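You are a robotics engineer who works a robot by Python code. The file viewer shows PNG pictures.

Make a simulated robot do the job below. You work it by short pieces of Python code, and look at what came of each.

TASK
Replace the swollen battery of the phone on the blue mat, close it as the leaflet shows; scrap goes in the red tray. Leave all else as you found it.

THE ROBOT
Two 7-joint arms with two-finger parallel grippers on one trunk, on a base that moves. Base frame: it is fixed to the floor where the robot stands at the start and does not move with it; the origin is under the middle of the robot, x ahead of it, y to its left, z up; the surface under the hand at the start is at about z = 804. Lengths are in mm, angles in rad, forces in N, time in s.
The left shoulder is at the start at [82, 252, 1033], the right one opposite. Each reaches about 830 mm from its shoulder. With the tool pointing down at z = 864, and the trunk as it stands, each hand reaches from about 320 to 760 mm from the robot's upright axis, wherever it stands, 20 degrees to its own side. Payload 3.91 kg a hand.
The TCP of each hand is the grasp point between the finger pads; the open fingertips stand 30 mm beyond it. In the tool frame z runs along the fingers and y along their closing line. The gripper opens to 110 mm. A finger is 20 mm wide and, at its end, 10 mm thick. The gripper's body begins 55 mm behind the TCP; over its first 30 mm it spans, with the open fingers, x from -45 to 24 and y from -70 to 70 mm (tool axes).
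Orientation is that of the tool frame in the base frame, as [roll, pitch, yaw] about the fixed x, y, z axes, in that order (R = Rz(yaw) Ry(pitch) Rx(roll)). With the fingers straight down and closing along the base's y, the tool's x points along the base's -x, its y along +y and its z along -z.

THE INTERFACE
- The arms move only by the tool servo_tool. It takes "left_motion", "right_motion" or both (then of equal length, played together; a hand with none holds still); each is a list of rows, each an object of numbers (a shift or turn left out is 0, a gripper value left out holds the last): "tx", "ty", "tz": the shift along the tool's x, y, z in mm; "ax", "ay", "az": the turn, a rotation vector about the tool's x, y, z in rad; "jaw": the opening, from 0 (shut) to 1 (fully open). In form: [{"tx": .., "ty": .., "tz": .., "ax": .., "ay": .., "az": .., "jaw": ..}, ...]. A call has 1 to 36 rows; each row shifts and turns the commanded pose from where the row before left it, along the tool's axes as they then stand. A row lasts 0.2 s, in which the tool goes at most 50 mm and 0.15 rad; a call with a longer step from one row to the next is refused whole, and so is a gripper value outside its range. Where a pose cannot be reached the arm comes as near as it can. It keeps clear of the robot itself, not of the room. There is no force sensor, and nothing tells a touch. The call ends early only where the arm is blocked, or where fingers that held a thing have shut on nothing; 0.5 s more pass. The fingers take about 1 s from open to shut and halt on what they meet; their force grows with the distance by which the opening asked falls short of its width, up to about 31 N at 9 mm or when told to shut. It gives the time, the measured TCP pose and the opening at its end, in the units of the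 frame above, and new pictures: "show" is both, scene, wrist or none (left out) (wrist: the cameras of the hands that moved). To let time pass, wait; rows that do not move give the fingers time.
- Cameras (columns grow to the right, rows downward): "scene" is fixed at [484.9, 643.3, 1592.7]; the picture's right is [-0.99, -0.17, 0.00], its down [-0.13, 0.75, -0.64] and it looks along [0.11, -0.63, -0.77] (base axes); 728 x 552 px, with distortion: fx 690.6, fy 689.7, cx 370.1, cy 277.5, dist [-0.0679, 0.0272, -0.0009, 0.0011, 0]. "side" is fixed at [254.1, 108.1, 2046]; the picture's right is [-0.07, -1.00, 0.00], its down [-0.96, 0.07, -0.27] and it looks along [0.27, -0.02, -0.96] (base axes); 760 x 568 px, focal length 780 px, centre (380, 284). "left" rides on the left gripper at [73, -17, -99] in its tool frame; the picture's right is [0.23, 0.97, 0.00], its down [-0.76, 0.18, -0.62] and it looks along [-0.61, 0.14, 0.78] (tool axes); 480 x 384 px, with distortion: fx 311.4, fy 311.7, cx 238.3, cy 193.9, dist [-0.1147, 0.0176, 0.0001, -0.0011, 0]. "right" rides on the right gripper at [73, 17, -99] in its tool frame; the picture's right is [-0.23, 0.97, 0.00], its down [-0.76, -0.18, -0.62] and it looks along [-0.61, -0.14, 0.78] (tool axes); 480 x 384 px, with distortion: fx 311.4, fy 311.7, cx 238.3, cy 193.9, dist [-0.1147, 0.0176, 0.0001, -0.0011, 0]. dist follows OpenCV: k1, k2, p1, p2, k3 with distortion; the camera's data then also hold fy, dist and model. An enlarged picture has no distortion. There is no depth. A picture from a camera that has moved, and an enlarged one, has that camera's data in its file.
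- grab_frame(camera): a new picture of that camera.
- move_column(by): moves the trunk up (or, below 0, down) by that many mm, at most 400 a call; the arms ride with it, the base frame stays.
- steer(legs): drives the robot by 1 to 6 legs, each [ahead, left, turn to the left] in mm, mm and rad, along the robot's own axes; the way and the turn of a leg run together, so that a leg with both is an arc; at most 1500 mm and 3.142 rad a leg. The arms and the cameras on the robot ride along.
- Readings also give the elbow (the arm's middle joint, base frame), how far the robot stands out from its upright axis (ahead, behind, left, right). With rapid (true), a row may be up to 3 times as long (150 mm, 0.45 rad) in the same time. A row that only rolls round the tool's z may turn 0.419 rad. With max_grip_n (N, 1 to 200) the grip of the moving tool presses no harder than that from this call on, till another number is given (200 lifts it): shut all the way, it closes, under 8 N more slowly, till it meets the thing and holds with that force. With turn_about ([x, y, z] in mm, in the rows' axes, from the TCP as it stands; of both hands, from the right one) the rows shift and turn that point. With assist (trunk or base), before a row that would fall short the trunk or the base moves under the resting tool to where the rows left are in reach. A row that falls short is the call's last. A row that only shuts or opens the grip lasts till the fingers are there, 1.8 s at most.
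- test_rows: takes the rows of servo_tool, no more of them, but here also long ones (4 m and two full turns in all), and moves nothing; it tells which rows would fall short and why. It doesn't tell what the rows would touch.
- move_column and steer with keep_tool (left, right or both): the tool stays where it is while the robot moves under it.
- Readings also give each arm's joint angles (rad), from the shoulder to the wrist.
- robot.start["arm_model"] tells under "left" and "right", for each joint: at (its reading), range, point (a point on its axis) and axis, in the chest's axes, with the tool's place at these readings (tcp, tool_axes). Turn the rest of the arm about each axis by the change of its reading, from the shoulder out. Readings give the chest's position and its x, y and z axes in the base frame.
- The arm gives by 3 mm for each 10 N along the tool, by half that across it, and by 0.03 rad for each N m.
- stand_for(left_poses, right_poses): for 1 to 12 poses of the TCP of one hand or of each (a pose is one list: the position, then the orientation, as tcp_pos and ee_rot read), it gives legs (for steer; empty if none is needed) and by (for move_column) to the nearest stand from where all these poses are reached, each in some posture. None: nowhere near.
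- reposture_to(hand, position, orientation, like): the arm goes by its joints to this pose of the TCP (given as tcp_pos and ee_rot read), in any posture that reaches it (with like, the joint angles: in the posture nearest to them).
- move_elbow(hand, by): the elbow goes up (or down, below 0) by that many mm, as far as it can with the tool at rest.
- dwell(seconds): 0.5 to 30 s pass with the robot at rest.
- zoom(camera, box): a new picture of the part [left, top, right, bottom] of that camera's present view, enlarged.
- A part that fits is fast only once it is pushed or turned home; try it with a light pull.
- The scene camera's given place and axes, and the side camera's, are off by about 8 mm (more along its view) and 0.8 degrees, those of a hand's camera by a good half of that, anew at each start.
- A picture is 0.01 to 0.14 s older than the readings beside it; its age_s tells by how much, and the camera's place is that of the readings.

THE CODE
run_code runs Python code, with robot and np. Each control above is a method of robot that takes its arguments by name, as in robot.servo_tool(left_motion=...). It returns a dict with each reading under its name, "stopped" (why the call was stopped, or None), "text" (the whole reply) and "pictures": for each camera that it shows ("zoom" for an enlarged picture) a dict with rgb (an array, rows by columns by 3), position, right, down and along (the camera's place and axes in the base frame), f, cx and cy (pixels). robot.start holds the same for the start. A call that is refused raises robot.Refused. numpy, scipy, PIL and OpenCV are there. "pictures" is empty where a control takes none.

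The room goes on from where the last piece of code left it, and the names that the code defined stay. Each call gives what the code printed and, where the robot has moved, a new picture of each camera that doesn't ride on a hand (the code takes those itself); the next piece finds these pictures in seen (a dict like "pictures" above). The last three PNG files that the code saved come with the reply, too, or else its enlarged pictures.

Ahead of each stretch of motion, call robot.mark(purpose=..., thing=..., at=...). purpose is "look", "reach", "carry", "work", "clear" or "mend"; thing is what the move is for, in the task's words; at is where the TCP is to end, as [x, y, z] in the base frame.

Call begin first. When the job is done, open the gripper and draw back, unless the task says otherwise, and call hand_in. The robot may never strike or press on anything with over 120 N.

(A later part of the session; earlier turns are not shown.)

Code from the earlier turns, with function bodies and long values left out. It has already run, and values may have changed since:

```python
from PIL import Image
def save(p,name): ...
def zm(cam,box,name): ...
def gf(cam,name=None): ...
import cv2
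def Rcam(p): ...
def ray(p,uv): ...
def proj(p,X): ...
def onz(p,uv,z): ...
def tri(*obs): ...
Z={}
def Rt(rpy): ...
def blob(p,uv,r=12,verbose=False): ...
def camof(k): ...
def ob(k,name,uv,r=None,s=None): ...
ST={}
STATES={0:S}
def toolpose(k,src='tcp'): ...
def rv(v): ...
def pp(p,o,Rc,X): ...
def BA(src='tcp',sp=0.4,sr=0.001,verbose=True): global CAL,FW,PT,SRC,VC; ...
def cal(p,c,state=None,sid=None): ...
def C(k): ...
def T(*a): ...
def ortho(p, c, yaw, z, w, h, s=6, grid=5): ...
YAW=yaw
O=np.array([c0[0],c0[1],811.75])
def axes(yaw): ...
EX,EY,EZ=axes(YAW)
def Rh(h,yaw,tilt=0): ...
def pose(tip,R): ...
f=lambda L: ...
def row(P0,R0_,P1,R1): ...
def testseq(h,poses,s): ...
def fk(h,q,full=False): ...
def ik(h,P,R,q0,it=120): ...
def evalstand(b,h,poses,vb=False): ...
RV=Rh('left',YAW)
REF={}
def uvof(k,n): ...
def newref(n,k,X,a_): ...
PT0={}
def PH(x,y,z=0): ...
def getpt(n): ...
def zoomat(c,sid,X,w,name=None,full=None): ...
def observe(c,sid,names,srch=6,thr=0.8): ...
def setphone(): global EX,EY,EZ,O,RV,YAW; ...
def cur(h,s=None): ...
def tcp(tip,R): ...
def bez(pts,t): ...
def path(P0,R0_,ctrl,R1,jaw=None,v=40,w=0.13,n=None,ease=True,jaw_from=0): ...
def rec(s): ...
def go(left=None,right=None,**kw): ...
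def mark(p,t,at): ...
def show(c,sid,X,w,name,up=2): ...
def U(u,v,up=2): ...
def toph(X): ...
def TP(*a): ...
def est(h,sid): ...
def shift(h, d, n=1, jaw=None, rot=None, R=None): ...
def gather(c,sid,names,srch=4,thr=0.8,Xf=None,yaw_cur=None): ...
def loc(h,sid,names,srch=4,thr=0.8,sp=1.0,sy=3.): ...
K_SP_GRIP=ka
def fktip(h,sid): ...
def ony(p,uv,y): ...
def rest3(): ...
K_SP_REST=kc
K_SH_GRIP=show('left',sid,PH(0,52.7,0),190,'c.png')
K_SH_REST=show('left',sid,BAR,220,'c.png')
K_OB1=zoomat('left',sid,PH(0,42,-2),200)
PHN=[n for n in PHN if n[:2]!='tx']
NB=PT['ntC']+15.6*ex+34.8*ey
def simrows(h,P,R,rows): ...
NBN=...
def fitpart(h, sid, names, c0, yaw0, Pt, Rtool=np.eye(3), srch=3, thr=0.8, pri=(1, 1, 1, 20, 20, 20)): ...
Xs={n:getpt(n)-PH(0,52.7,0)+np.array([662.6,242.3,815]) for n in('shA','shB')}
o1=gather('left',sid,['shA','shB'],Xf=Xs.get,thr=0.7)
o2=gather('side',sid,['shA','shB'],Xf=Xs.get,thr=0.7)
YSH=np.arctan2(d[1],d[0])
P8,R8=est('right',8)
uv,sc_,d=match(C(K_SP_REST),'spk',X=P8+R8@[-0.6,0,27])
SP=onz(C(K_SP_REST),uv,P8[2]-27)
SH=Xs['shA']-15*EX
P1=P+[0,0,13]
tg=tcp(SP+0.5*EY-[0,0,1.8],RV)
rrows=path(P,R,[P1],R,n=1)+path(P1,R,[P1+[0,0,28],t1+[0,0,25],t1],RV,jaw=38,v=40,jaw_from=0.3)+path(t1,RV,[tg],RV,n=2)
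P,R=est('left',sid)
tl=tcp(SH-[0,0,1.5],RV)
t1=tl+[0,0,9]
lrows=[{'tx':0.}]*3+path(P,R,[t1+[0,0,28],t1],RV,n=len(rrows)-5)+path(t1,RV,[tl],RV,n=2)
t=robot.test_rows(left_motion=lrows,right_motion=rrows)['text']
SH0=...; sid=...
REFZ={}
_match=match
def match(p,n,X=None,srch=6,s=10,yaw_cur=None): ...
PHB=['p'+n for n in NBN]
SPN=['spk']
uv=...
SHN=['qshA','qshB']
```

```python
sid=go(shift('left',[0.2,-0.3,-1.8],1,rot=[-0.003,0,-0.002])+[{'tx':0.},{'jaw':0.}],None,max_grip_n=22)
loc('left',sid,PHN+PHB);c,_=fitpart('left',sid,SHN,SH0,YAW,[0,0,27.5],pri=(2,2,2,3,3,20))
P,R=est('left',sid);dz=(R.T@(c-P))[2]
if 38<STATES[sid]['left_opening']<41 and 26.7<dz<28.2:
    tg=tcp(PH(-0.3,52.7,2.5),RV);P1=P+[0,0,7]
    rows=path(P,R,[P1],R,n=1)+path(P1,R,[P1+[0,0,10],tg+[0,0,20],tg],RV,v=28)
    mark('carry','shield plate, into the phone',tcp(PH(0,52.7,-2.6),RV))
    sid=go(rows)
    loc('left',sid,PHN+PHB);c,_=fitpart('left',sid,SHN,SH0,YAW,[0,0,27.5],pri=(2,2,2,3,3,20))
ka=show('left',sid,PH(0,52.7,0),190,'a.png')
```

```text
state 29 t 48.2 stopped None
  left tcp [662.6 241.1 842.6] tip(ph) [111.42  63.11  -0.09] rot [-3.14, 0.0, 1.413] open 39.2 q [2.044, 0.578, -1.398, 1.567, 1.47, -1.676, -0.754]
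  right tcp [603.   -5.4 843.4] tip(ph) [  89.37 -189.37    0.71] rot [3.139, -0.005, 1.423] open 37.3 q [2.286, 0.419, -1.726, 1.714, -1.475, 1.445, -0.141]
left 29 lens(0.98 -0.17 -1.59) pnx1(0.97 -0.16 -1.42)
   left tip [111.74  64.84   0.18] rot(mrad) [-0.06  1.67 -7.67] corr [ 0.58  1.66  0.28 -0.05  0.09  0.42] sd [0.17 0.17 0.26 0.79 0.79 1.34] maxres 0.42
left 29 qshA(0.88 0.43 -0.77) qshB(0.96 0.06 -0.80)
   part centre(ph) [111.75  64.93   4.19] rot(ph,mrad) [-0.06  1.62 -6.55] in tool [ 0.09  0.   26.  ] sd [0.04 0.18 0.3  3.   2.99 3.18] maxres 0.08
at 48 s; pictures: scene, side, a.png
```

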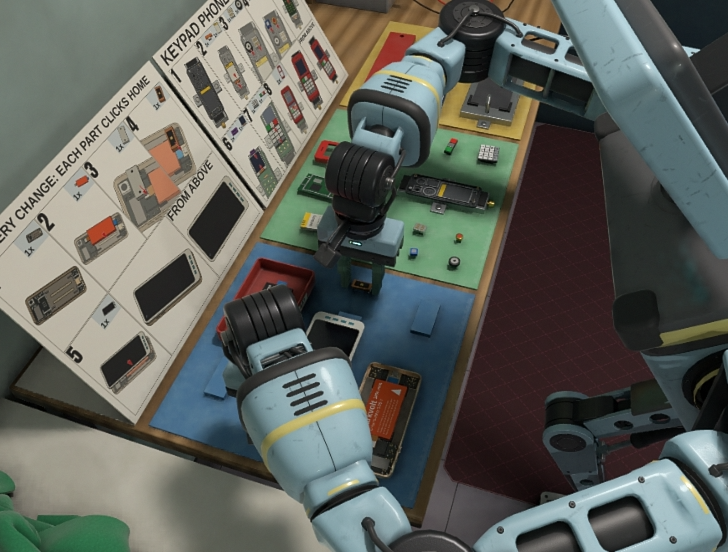

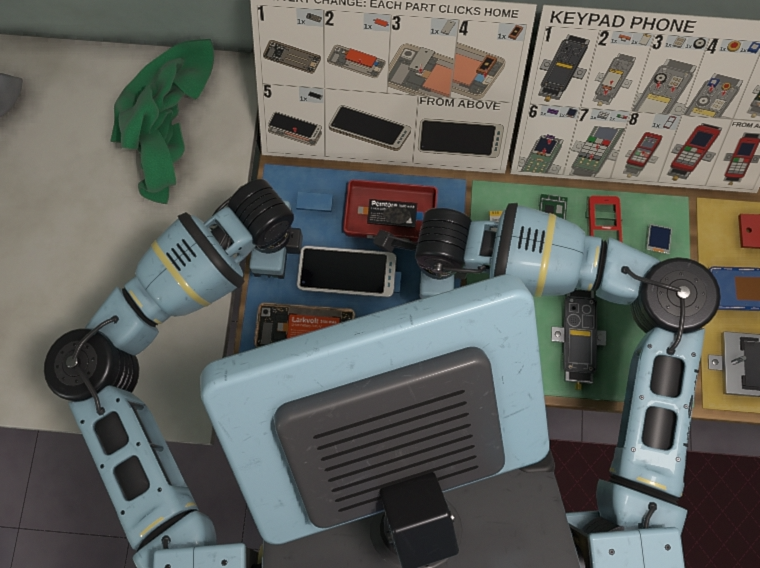

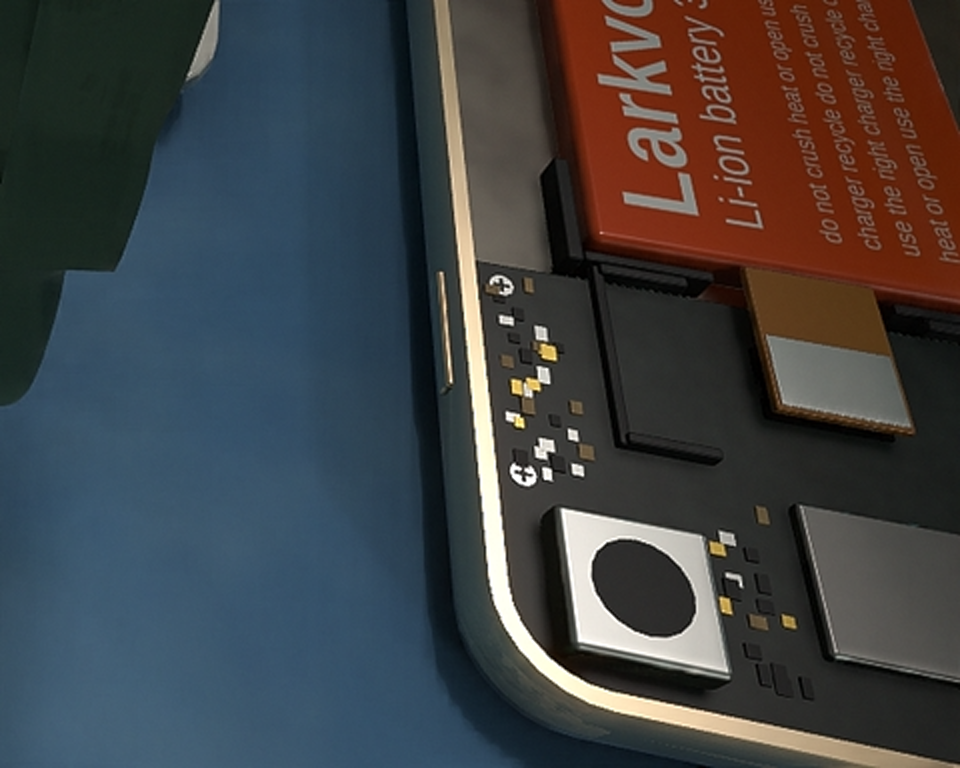

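```python
K_BR=ka
def edgecentre(p,X,rad=1.55,s=30):
    im=ortho(p,X,YAW,X[2],7,7,s).astype(np.float32).mean(2);im=cv2.GaussianBlur(im,(0,0),1.5)
    c=np.array([105.,105.]);th=np.linspace(0,2*np.pi,48,endpoint=False)
    for it in range(3):
        rr=np.arange((rad-(1.1 if it==0 else 0.5))*s,(rad+(1.1 if it==0 else 0.5))*s,0.25);pts=[]
        for t in th:
            v=cv2.remap(im,(c[0]+rr*np.cos(t)).astype(np.float32)[None],(c[1]+rr*np.sin(t)).astype(np.float32)[None],cv2.INTER_LINEAR)[0]
            m=(v[:12].mean()+v[-12:].mean())/2;r=rr[np.argmax(v>m)];pts.append(c+r*np.array([np.cos(t),np.sin(t)]))
        pts=np.array(pts);A=np.c_[2*pts,np.ones(len(pts))];c=np.linalg.lstsq(A,(pts**2).sum(1),rcond=None)[0][:2]
    return X-(c[0]-105)/s*EY-(c[1]-105)/s*EX
def shdepth(k,h='left',z=27):
    P,R=est(h,ST[k]);p=C(k);X=[edgecentre(p,P+R@[0,sy*15,z]) for sy in(1,-1)];L=np.linalg.norm(X[0]-X[1]);m=(X[0]+X[1])/2
    c=p['position']+(m-p['position'])*30.0/L;d=X[0]-X[1];print(k,'L',round(L,3),'in tool',R.T@(c-P),'ph',toph(c),'yaw',round((np.arctan2(d[1],d[0])-YAW)*1000,1));return c
k=show('left',sid,SH,190,'a.png')
for kk in (K_SH_GRIP,K_SH_REST,k): shdepth(kk)
k2=show('scene',sid,PH(0,52.7,-4),70,'b.png')
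print([kk for kk in Z if ST[kk]==15][-6:],K_OB1)
Image.fromarray(np.hstack([ortho(C(kk),PH(14,50),YAW,O[2]-3.8,32,28,16) for kk in (K_OB1,K_BR)])).point(lambda v:255*min(1,v/120)**0.8).save('c.png')
```

```text
l11_208 L 29.873 in tool [ 0.52 -0.15 27.54] ph [-0.06 52.85  0.01] yaw -4.9
l14_243 L 30.26 in tool [ 0.59  0.14 25.91] ph [111.58  64.75   3.8 ] yaw -0.4
l29_484 L 30.227 in tool [ 0.14 -0.12 26.05] ph [111.63  64.98   4.14] yaw -7.5
['r15_263', 'l15_264', 'r15_265', 'l15_266', 'l15_267', 'r15_268'] l15_266
at 48 s; pictures: a.png, b.png, c.png
```

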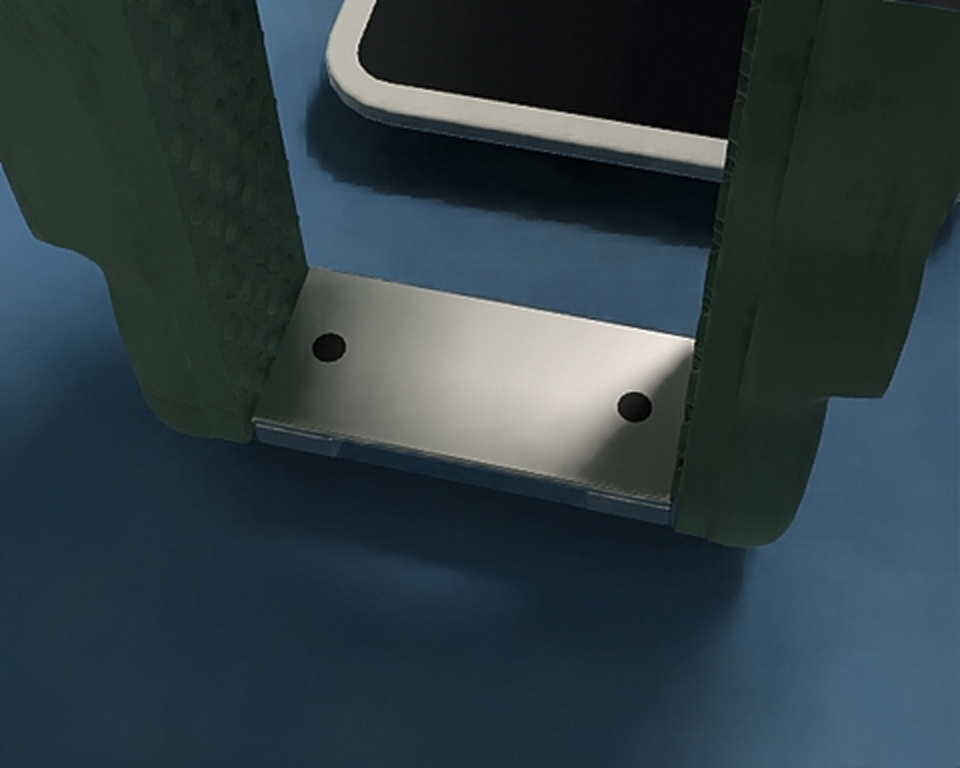

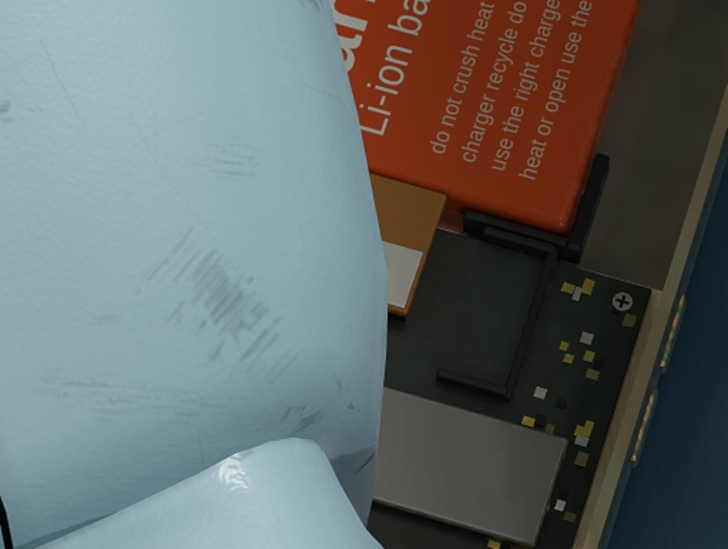

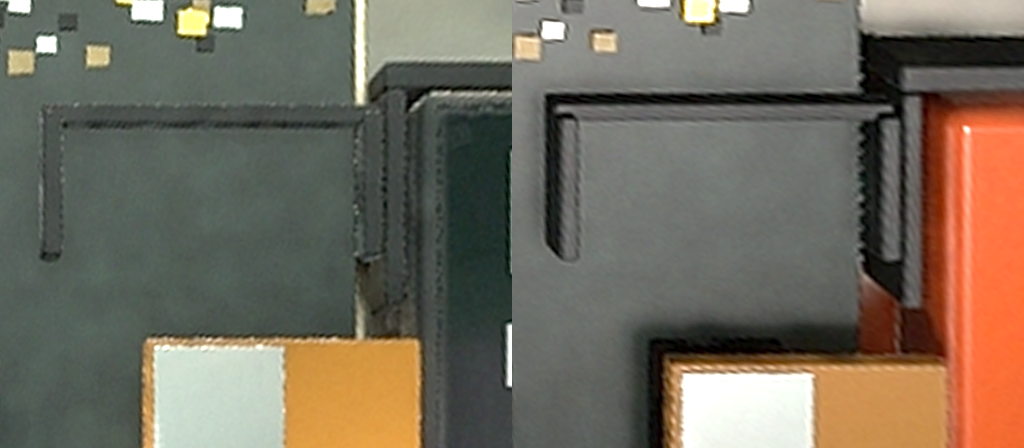

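```python
P,R=est('left',sid)
mark('mend','shield plate, shallower grip',P+[0,0,1.5])
sid=go([{'jaw':44/110}]+shift('left',[0,0,1.5],1)+[{'tx':0.},{'jaw':0.}],None,max_grip_n=22)
loc('left',sid,PHN+PHB);k=show('left',sid,SH,190,'a.png');c=shdepth(k)
P,R=est('left',sid);dz=(R.T@(c-P))[2]
if 38<STATES[sid]['left_opening']<41 and 26.7<dz<28.3:
    tg=tcp(PH(-0.3,52.7,2.5),RV);P1=P+[0,0,7]
    rows=path(P,R,[P1],R,n=1)+path(P1,R,[P1+[0,0,10],tg+[0,0,20],tg],RV,v=28)
    mark('carry','shield plate, into the phone',tcp(PH(0,52.7,-2.6),RV))
    sid=go(rows)
    loc('left',sid,PHN+PHB);ka=show('left',sid,PH(0,52.7,0),190,'a.png');shdepth(ka)
```

```text
state 30 t 49.6 stopped None
  left tcp [662.8 242.8 845. ] tip(ph) [111.42  64.76   2.31] rot [-3.142, 0.002, 1.413] open 39.2 q [2.047, 0.578, -1.396, 1.567, 1.473, -1.679, -0.754]
  right tcp [602.9  -5.4 843.3] tip(ph) [  89.28 -189.39    0.61] rot [3.139, -0.005, 1.423] open 37.3 q [2.286, 0.419, -1.726, 1.714, -1.475, 1.445, -0.141]
left 30 lens(0.98 -0.13 0.03) pnx1(0.97 -0.15 0.22) pnx3(0.81 -0.18 0.13)
   left tip [111.69  64.92   2.53] rot(mrad) [-2.06 -0.46 -6.84] corr [ 0.28  0.12  0.22 -0.07 -0.05  1.26] sd [0.15 0.15 0.23 0.79 0.77 1.05] maxres 1.0
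l30_497 L 29.672 in tool [-0.03 -0.12 28.4 ] ph [111.56  64.9    4.13] yaw -7.6
at 50 s; pictures: scene, side, a.png
```

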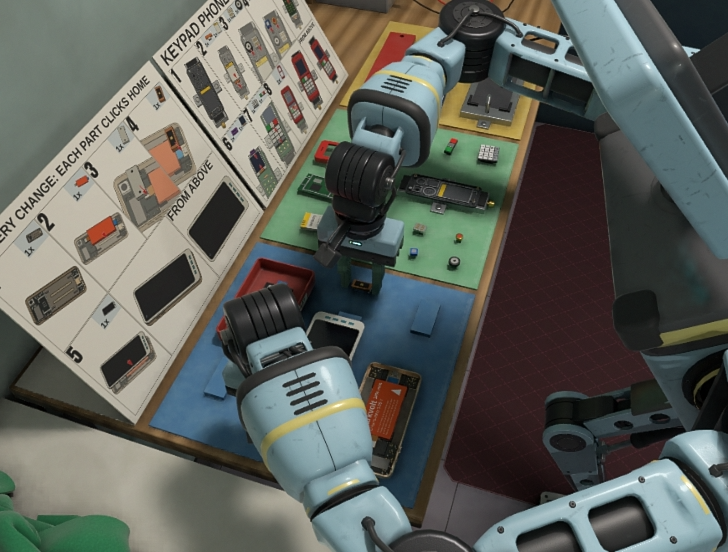

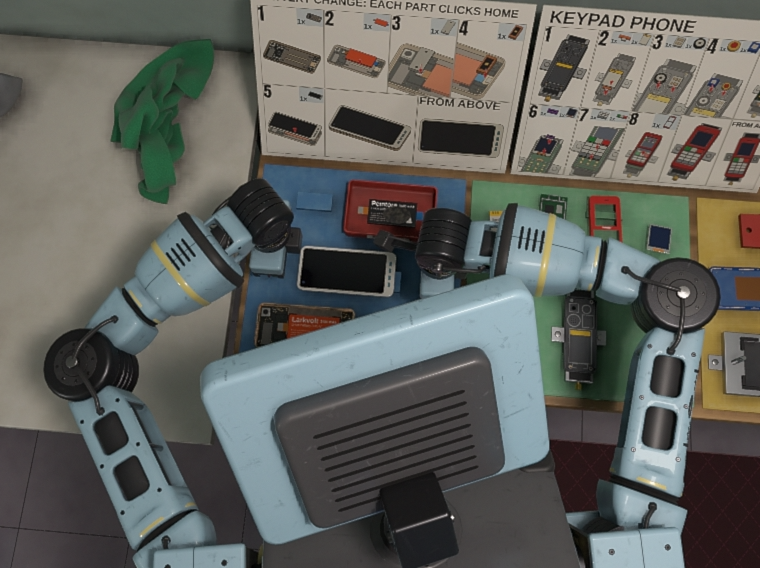

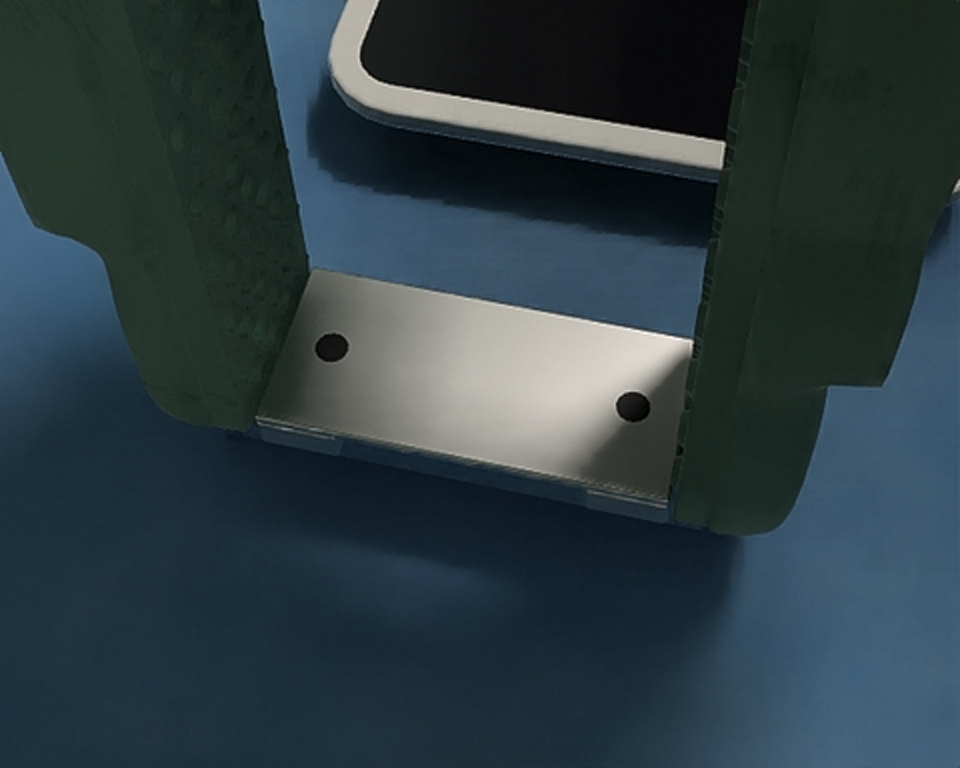

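```python
tg=tcp(PH(-0.3,52.7,2.5),RV);P1=P+[0,0,7]
rows=path(P,R,[P1],R,n=1)+path(P1,R,[P1+[0,0,10],tg+[0,0,22],tg],RV,v=28)
mark('carry','shield plate, into the phone',tcp(PH(0,52.7,-1.7),RV))
sid=go(rows)
loc('left',sid,PHN+PHB);ka=show('left',sid,PH(0,52.7,0),190,'a.png');shdepth(ka,z=28.4)
```

```text
state 31 t 51.5 stopped None
  left tcp [549.7 246.3 844.2] tip(ph) [-1.17 51.59  1.51] rot [-3.134, -0.006, 1.422] open 39.2 q [2.005, 0.75, -1.381, 2.039, 1.51, -1.703, -0.447]
  right tcp [602.9  -5.4 843.3] tip(ph) [  89.28 -189.39    0.61] rot [3.139, -0.005, 1.423] open 37.3 q [2.285, 0.419, -1.728, 1.714, -1.475, 1.445, -0.141]
left 31 tM(0.95 -1.60 -0.63) lens(0.97 -1.69 -0.62) pnx1(0.96 -1.59 -0.14) pnx3(0.87 -1.50 -0.15)
   left tip [ 0.18 52.58  2.64] rot(mrad) [5.82 7.61 1.66] corr [ 1.49  0.78  1.13 -0.17  0.04  0.74] sd [0.05 0.08 0.15 0.8  0.79 1.09] maxres 0.99
l31_511 L 30.009 in tool [-0.02 -0.13 28.36] ph [ 0.07 52.55  4.28] yaw 0.6
at 51 s; pictures: scene, side, a.png
```

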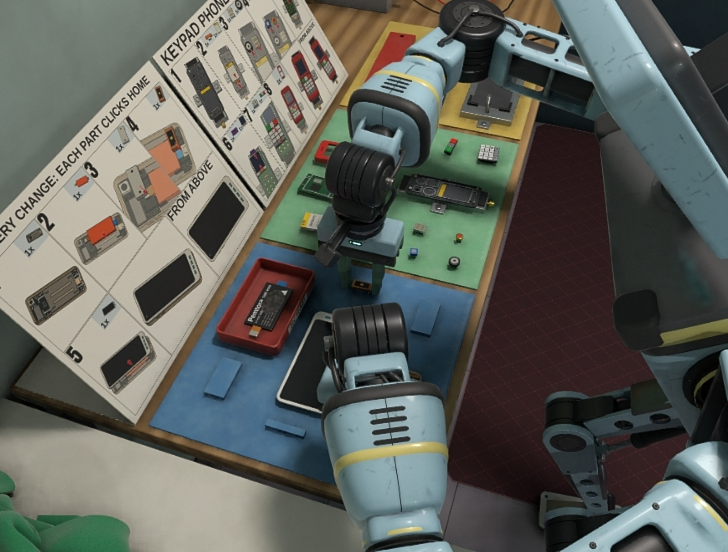

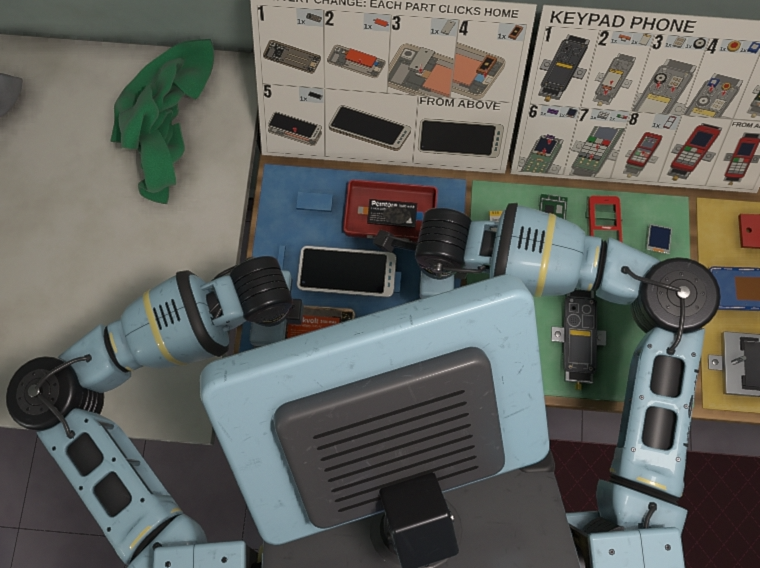

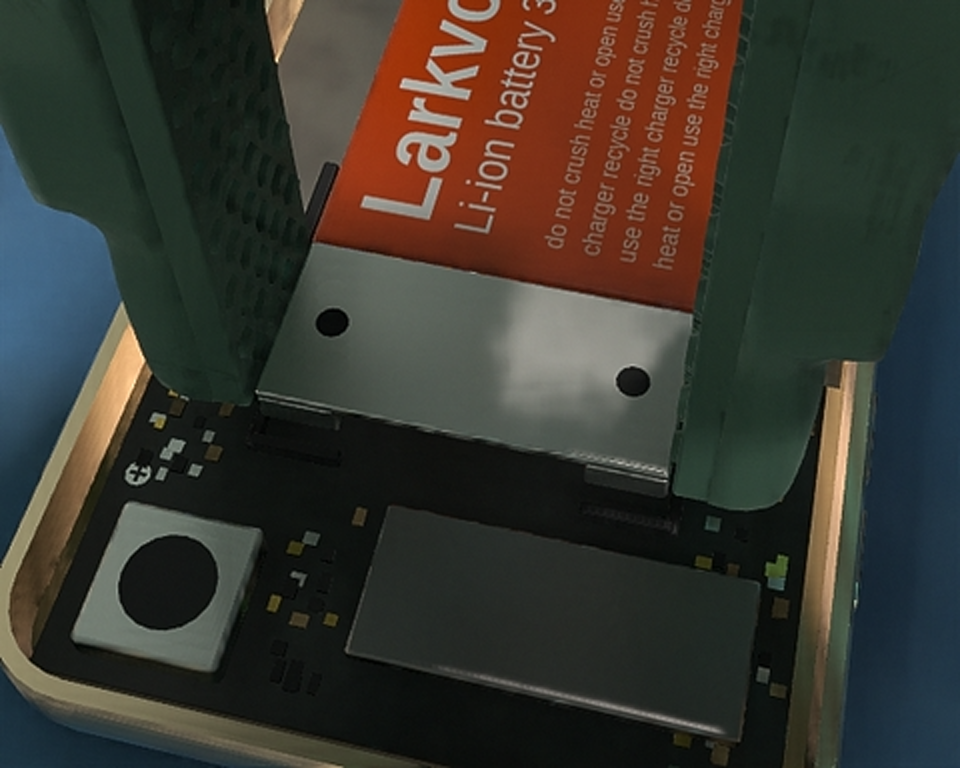

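```python
sid=go(shift('left',[-0.1,0.3,-2],1)+shift('left',[0,0,-2.2],2))
loc('left',sid,PHN+PHB);ka=show('left',sid,PH(0,52.7,0),190,'a.png');shdepth(ka,z=28.4)
```

```text
state 32 t 52.4 stopped None
  left tcp [550.2 247.3 839.4] tip(ph) [-0.77 52.63 -3.29] rot [-3.136, -0.005, 1.422] open 39.2 q [1.998, 0.752, -1.386, 2.04, 1.499, -1.696, -0.449]
  right tcp [602.9  -5.3 843.3] tip(ph) [  89.26 -189.29    0.61] rot [3.139, -0.005, 1.423] open 37.3 q [2.285, 0.419, -1.728, 1.714, -1.475, 1.445, -0.141]
left 32 tM(0.95 -1.39 0.92) lens(0.96 -1.58 0.87) pnx1(0.95 -1.41 1.76) pnx3(0.86 -1.14 1.73)
   left tip [ 0.15 52.46 -1.2 ] rot(mrad) [4.78 5.6  1.68] corr [ 0.89 -0.3   2.09 -0.21  0.04  0.77] sd [0.05 0.08 0.15 0.8  0.79 1.08] maxres 0.92
l32_525 L 30.016 in tool [ 0.   -0.13 28.33] ph [ 0.03 52.45  0.47] yaw 0.6
at 52 s; pictures: scene, side, a.png
```

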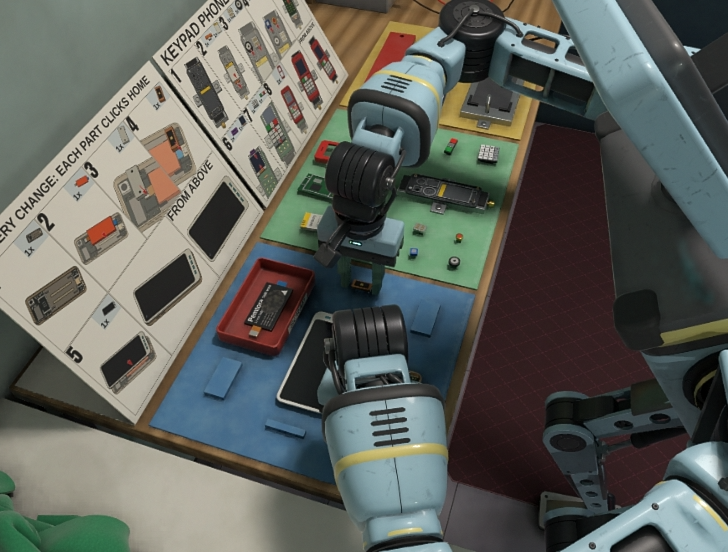

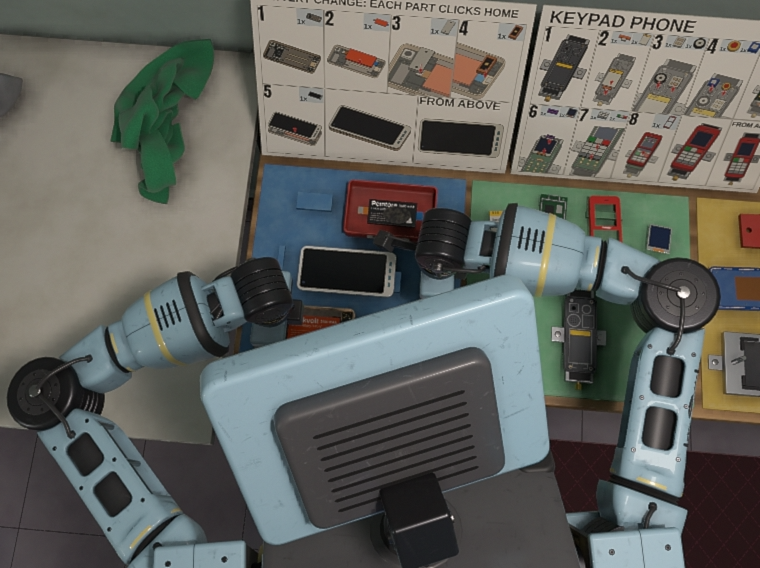

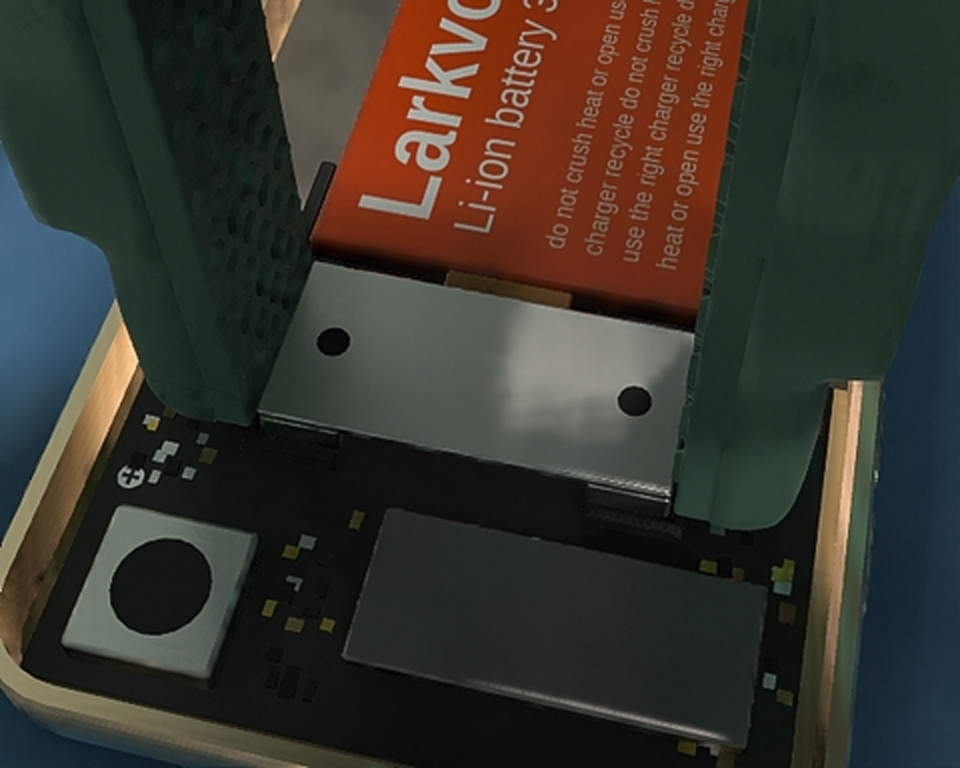

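```python
mark('work','shield plate, pressed home',tcp(PH(0,52.8,-1.7),RV))
sid=go(shift('left',[-0.05,0.4,-0.8],1)+shift('left',[0,0,-3.6],3)+[{'tx':0.}])
loc('left',sid,PHN+PHB);ka=show('left',sid,PH(0,52.7,0),190,'a.png');shdepth(ka,z=28.2)
```

```text
state 33 t 53.5 stopped None
  left tcp [550.  247.4 839.3] tip(ph) [-0.83 52.61 -3.39] rot [-3.141, -0.002, 1.42] open 39.2 q [1.995, 0.757, -1.384, 2.044, 1.496, -1.691, -0.45]
  right tcp [601.8  -5.6 844.4] tip(ph) [  88.22 -189.75    1.71] rot [3.139, -0.005, 1.423] open 37.3 q [2.285, 0.419, -1.728, 1.714, -1.475, 1.445, -0.141]
left 33 tM(0.95 -1.26 0.39) lens(0.96 -1.39 0.35) pnx1(0.95 -1.35 1.06) pnx3(0.87 -1.16 1.05)
   left tip [ 0.11 52.76 -1.82] rot(mrad) [1.75 0.61 1.12] corr [ 0.95  0.02  1.57 -0.24  0.05  2.21] sd [0.05 0.08 0.15 0.81 0.79 1.09] maxres 0.78
l33_539 L 30.003 in tool [ 0.04 -0.13 28.19] ph [-0.02 52.79 -0.01] yaw 0.8
at 54 s; pictures: scene, side, a.png
```

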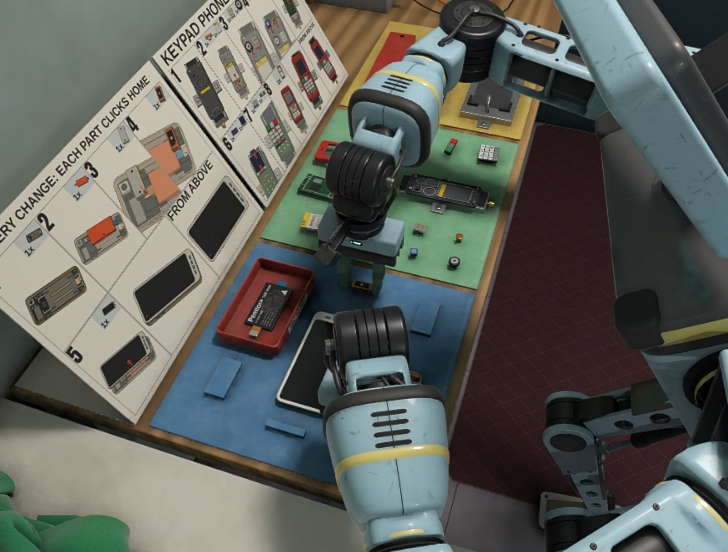

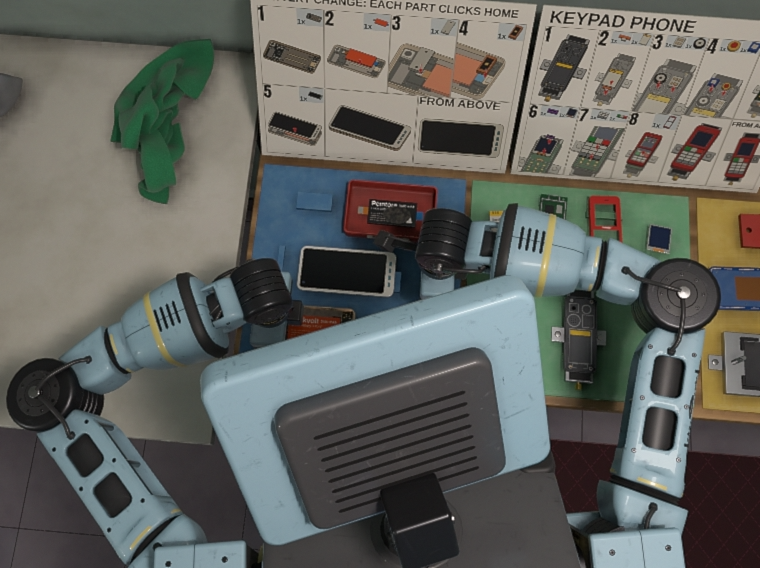

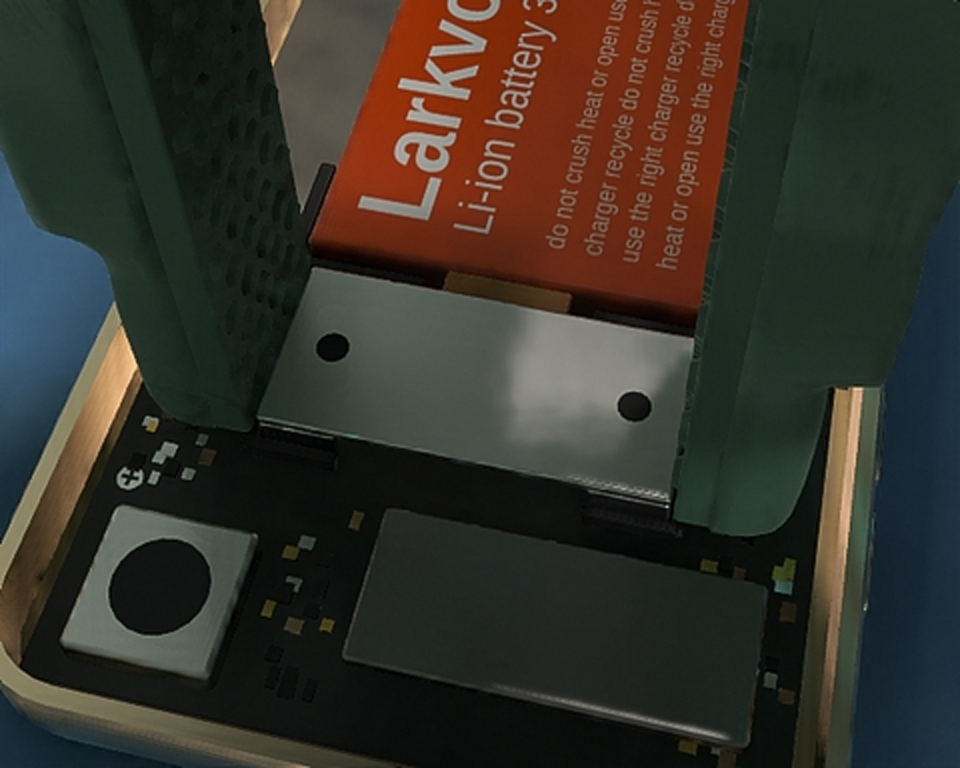

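```python
gather('left',sid,['dot']);gather('side',sid,['pnx1','pnx2'],thr=0.6)
mark('work','shield plate, light pull to check',tcp(PH(0,52.8,0),RV))
sid=go(shift('left',[0,0,3.9],1)+shift('left',[0,0,2.2],2))
loc('left',sid,PHN+PHB);ka=show('left',sid,PH(0,52.7,0),190,'a.png');shdepth(ka,z=28.2)
gather('left',sid,['dot']);gather('side',sid,['pnx1','pnx2'],thr=0.6);print(fktip('left',sid-1),fktip('left',sid))
```

```text
left 33 dot(0.99 0.55 0.47)
side 33 pnx2(0.95 -0.33 -0.32)
state 34 t 54.6 stopped None
  left tcp [549.8 249.  842.7] tip(ph) [-1.39 54.31  0.01] rot [-3.137, -0.007, 1.421] open 39.2 q [1.998, 0.756, -1.381, 2.044, 1.501, -1.7, -0.449]
  right tcp [602.1  -5.5 844.1] tip(ph) [  88.5  -189.6     1.41] rot [3.139, -0.005, 1.423] open 37.3 q [2.285, 0.419, -1.728, 1.714, -1.475, 1.445, -0.141]
left 34 tM(0.94 -1.00 0.81) lens(0.95 -0.81 0.85) pnx1(0.95 -1.11 0.43) pnx3(0.87 -1.43 0.33)
   left tip [-0.   52.92 -1.37] rot(mrad) [6.87 4.48 2.72] corr [ 1.16 -1.58 -1.38 -0.14 -0.1   2.8 ] sd [0.05 0.09 0.17 0.8  0.8  1.14] maxres 1.85
l34_556 L 30.005 in tool [ 0.02 -0.12 28.18] ph [-0.12 52.93  0.45] yaw 2.3
left 34 dot(0.98 0.16 0.56)
side 34 pnx2(0.78 -0.52 0.88)
[-0.34 53.07 -3.36] [-1.19 53.77 -1.56]
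at 55 s; pictures: scene, side, a.png
```

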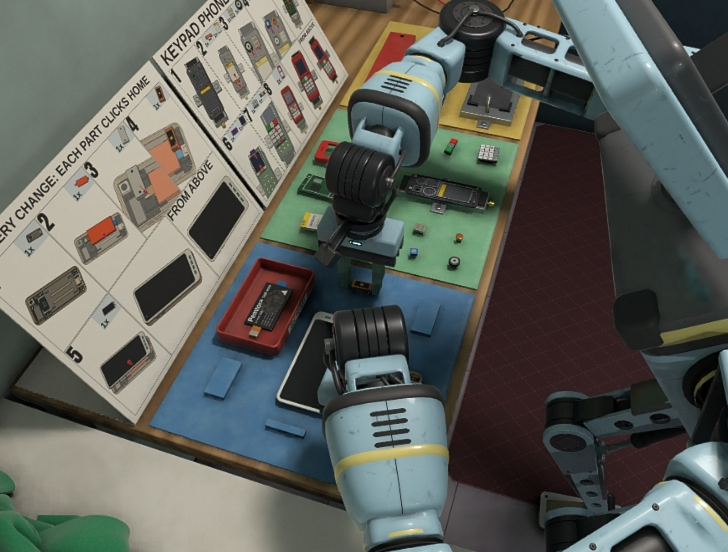

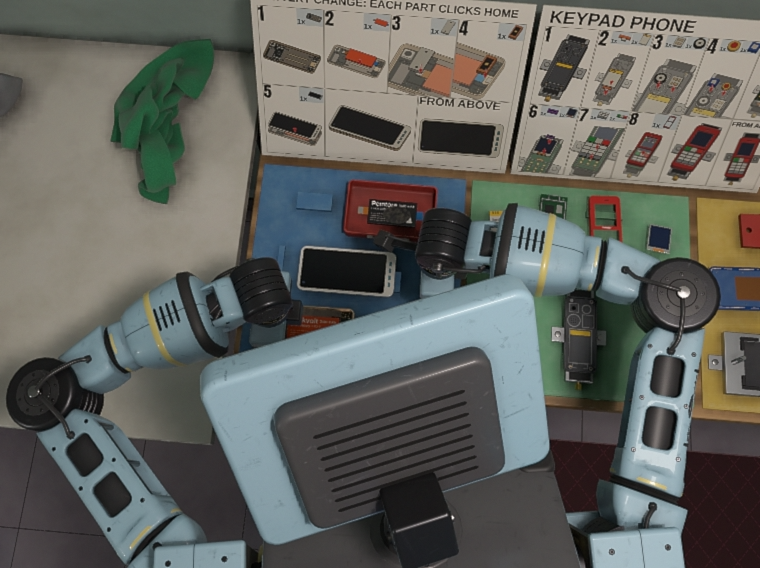

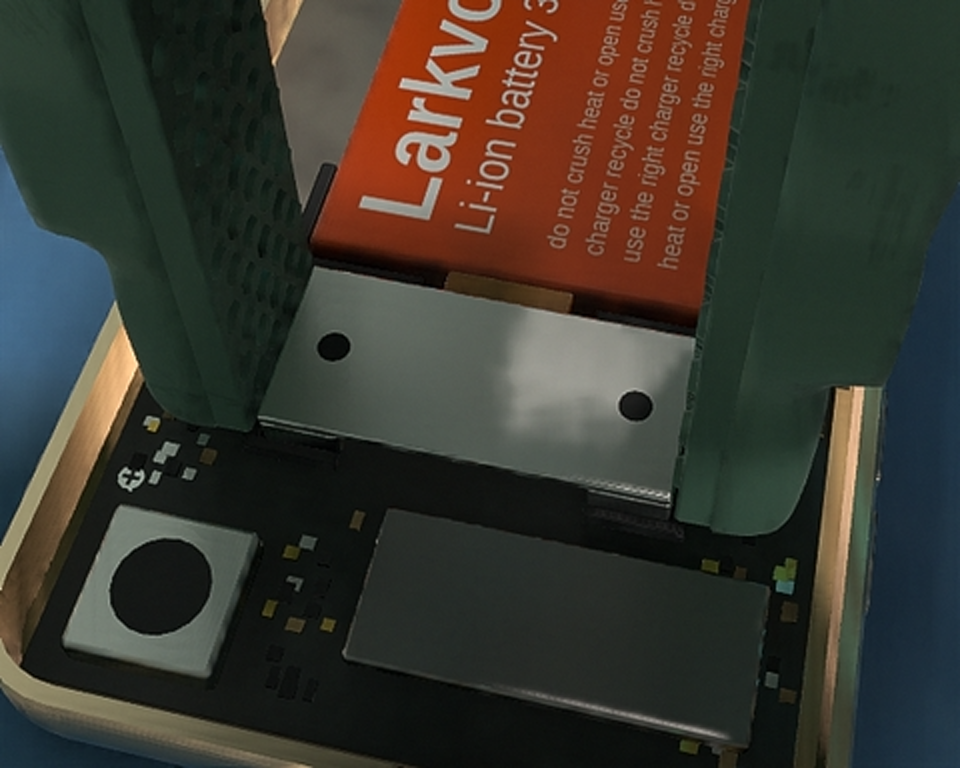

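```python
mark('clear','shield plate',tcp(PH(0,52.8,-1.8),RV))
sid=go(shift('left',[0,0,-2.1],1)+[{'tx':0.},{'jaw':44/110}],shift('right',[-0.7,-0.4,0.7],1)+[{'tx':0.},{'jaw':0.}],max_grip_n=22)
loc('left',sid,PHN+PHB);ka=show('left',sid,PH(0,52.7,0),190,'a.png');shdepth(ka,z=28.2)
kb=show('right',sid,SP,150,'b.png')
def spfit(k,z=27.2,y=-0.6):
    P,R=est('right',ST[k]);p=C(k);X=P+R@[y,0,z];s=20
    im=ortho(p,X,YAW,X[2],16,30,s).astype(np.float32);g=cv2.GaussianBlur(im[...,0]-im[...,2],(0,0),1)
    def edge(prof,i0,sg):
        d=sg*np.gradient(prof);lo=max(i0-30,0);i=lo+np.argmax(d[lo:i0+30]);w=np.clip(d[i-5:i+6],0,None);return (w*np.arange(i-5,i+6)).sum()/w.sum()
    t=edge(g[:,110:210].mean(1),80,-1);b=edge(g[:,110:210].mean(1),520,1)
    l1=edge(g[120:220].mean(0),60,-1);r1=edge(g[120:220].mean(0),260,1);l2=edge(g[380:480].mean(0),60,-1);r2=edge(g[380:480].mean(0),260,1)
    L=(b-t)/s;m=X-((l1+r1+l2+r2)/4-160)/s*EY-((t+b)/2-300)/s*EX
    c=p['position']+(m-p['position'])*SPL/L
    print(k,'L',round(L,3),'W',round((r1+r2-l1-l2)/2/s,2),'in tool',R.T@(c-P),'ph',toph(c),'yaw',round(((l2+r2)-(l1+r1))/2/260*1000,1));return c
SPL=22.0
spfit(K_SP_GRIP,z=27.0);spfit(kb,z=27.0)
```

```text
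state 35 t 56.2 stopped None
  left tcp [550.  246.1 839.8] tip(ph) [-0.76 51.38 -2.89] rot [-3.137, -0.004, 1.421] open 44.7 q [1.995, 0.756, -1.382, 2.044, 1.497, -1.695, -0.449]
  right tcp [602.9  -7.  844.2] tip(ph) [  89.51 -190.97    1.51] rot [3.139, -0.005, 1.423] open 28.9 q [2.286, 0.424, -1.726, 1.721, -1.475, 1.445, -0.14]
left 35 tM(0.95 -1.04 -1.08) lens(0.95 -1.15 -1.11) pnx1(0.96 -1.14 -0.54) pnx3(0.88 -1.00 -0.56)
   left tip [ 0.06 52.86 -1.7 ] rot(mrad) [3.79 4.6  2.08] corr [ 1.03  1.34  1.19 -0.21  0.03  2.17] sd [0.05 0.08 0.15 0.8  0.79 1.07] maxres 0.85
l35_573 L 30.007 in tool [-0.04 -0.11 28.17] ph [-0.04 52.81  0.13] yaw -0.5
r5_95 L 21.992 W 10.86 in tool [-0.12  0.04 27.04] ph [ -0.02 -52.2    0.11] yaw -8.0
r35_574 L 21.996 W 10.01 in tool [ 0.95  0.04 27.03] ph [  89.54 -190.03    4.48] yaw 0.4
at 56 s; pictures: scene, side, a.png, b.png
```

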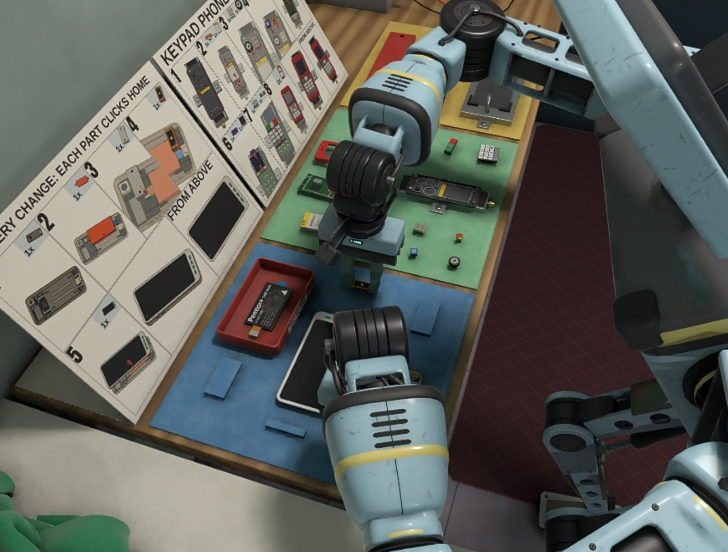

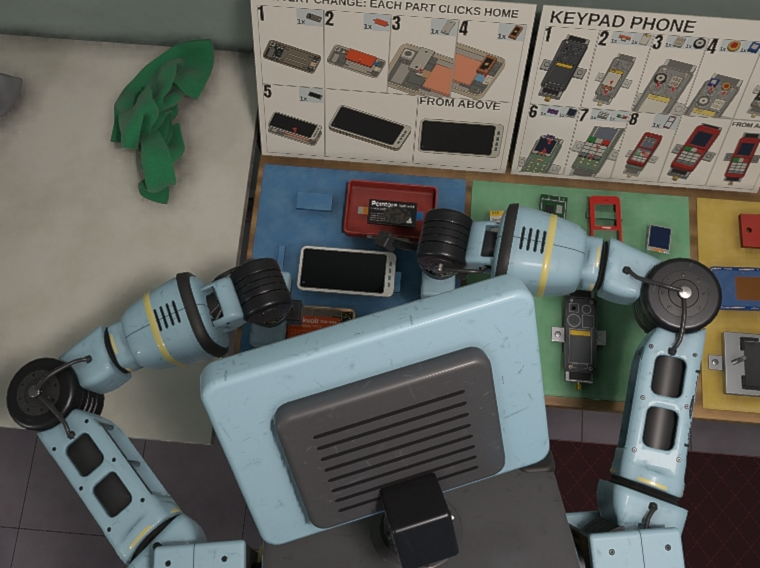

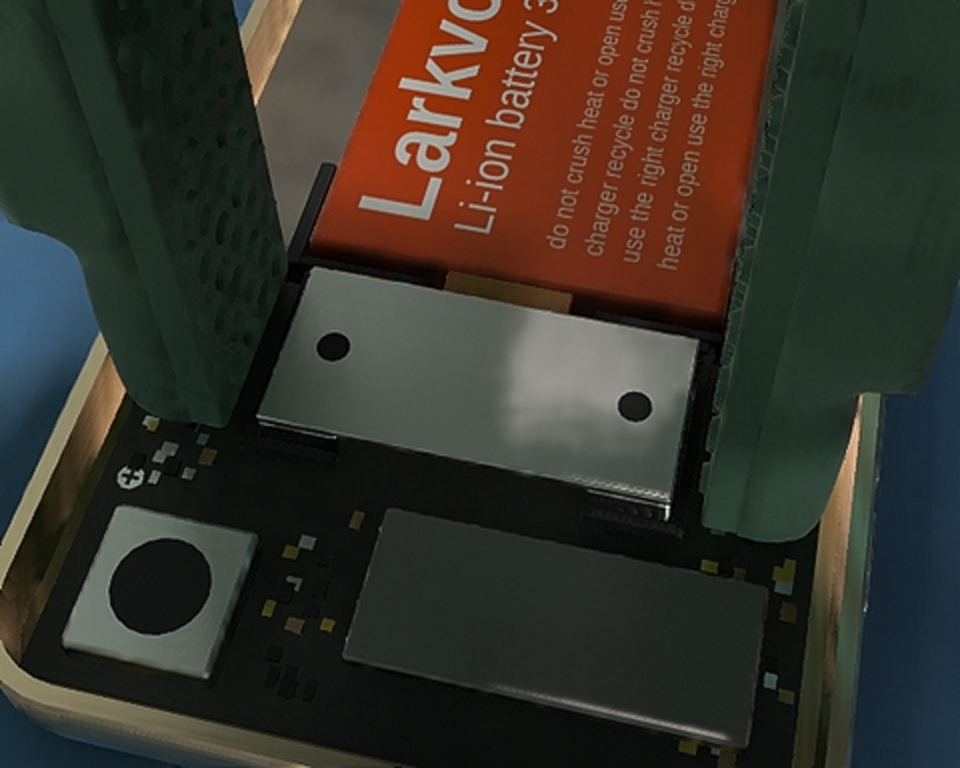

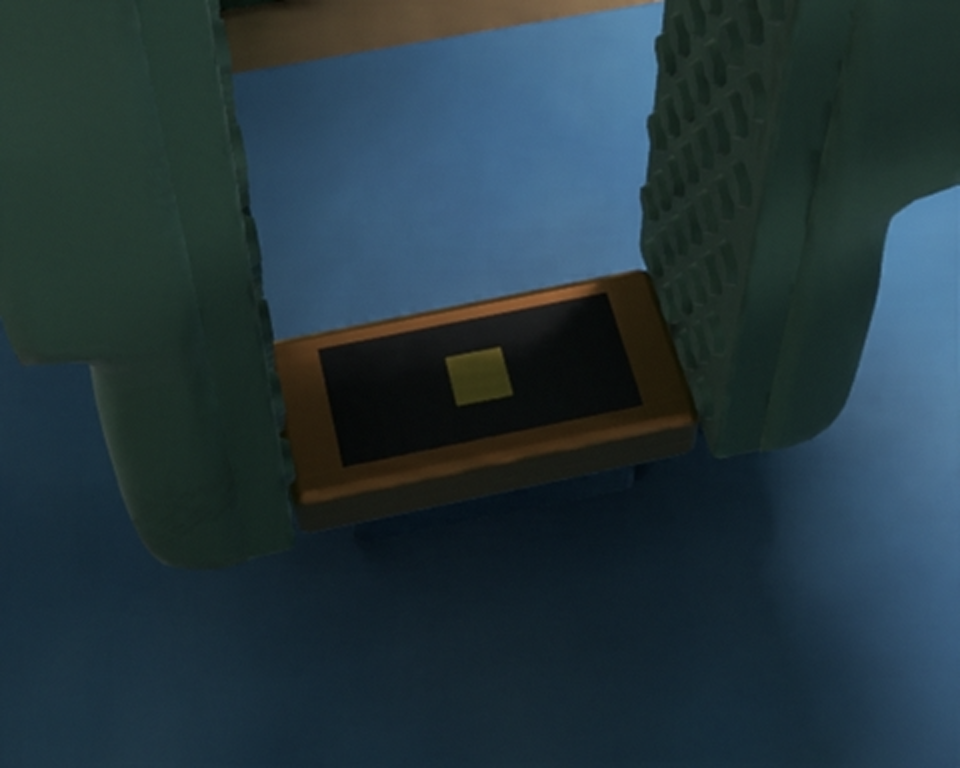

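```python
P,R=est('left',sid);P1=P+[0,0,13];RLW=Rh('left',YAW,0.5);tl=tcp(PH(20,160,50),RLW)
lrows=path(P,R,[P1],R,n=1)+path(P1,R,[P1+[0,0,25],tl],RLW,v=36,jaw=110,jaw_from=0.2)
rrows=[{'jaw':33.5/110},{'jaw':33.5/110},{'jaw':33.5/110}]+shift('right',[0,0.7,0],1)
t=robot.test_rows(left_motion=lrows)['text'];print(t)
if 'every row' in t:
    mark('mend','speaker, centred grip (left hand draws back)',est('right',sid)[0]+EY)
    sid=go(lrows,rrows)
    kb=show('right',sid,SP,150,'b.png');spfit(kb,z=27.0,y=0);gf('left','a.png')
```

```text
every row is in reach
state 36 t 57.9 stopped None
  left tcp [587.4 365.4 888.5] tip(ph) [ 18.57 160.32  49.54] rot [3.139, 0.504, 1.416] open 109.9 q [1.885, 1.117, -1.147, 1.784, 1.929, -1.518, -1.059]
  right tcp [602.6  -4.4 844.4] tip(ph) [  88.83 -188.44    1.71] rot [3.139, -0.005, 1.423] open 33.1 q [2.288, 0.422, -1.726, 1.719, -1.475, 1.447, -0.138]
r36_575 L 21.964 W 10.93 in tool [ 0.4   0.36 27.2 ] ph [  89.18 -188.06    4.51] yaw 0.9
at 58 s; pictures: scene, side, b.png, a.png
```

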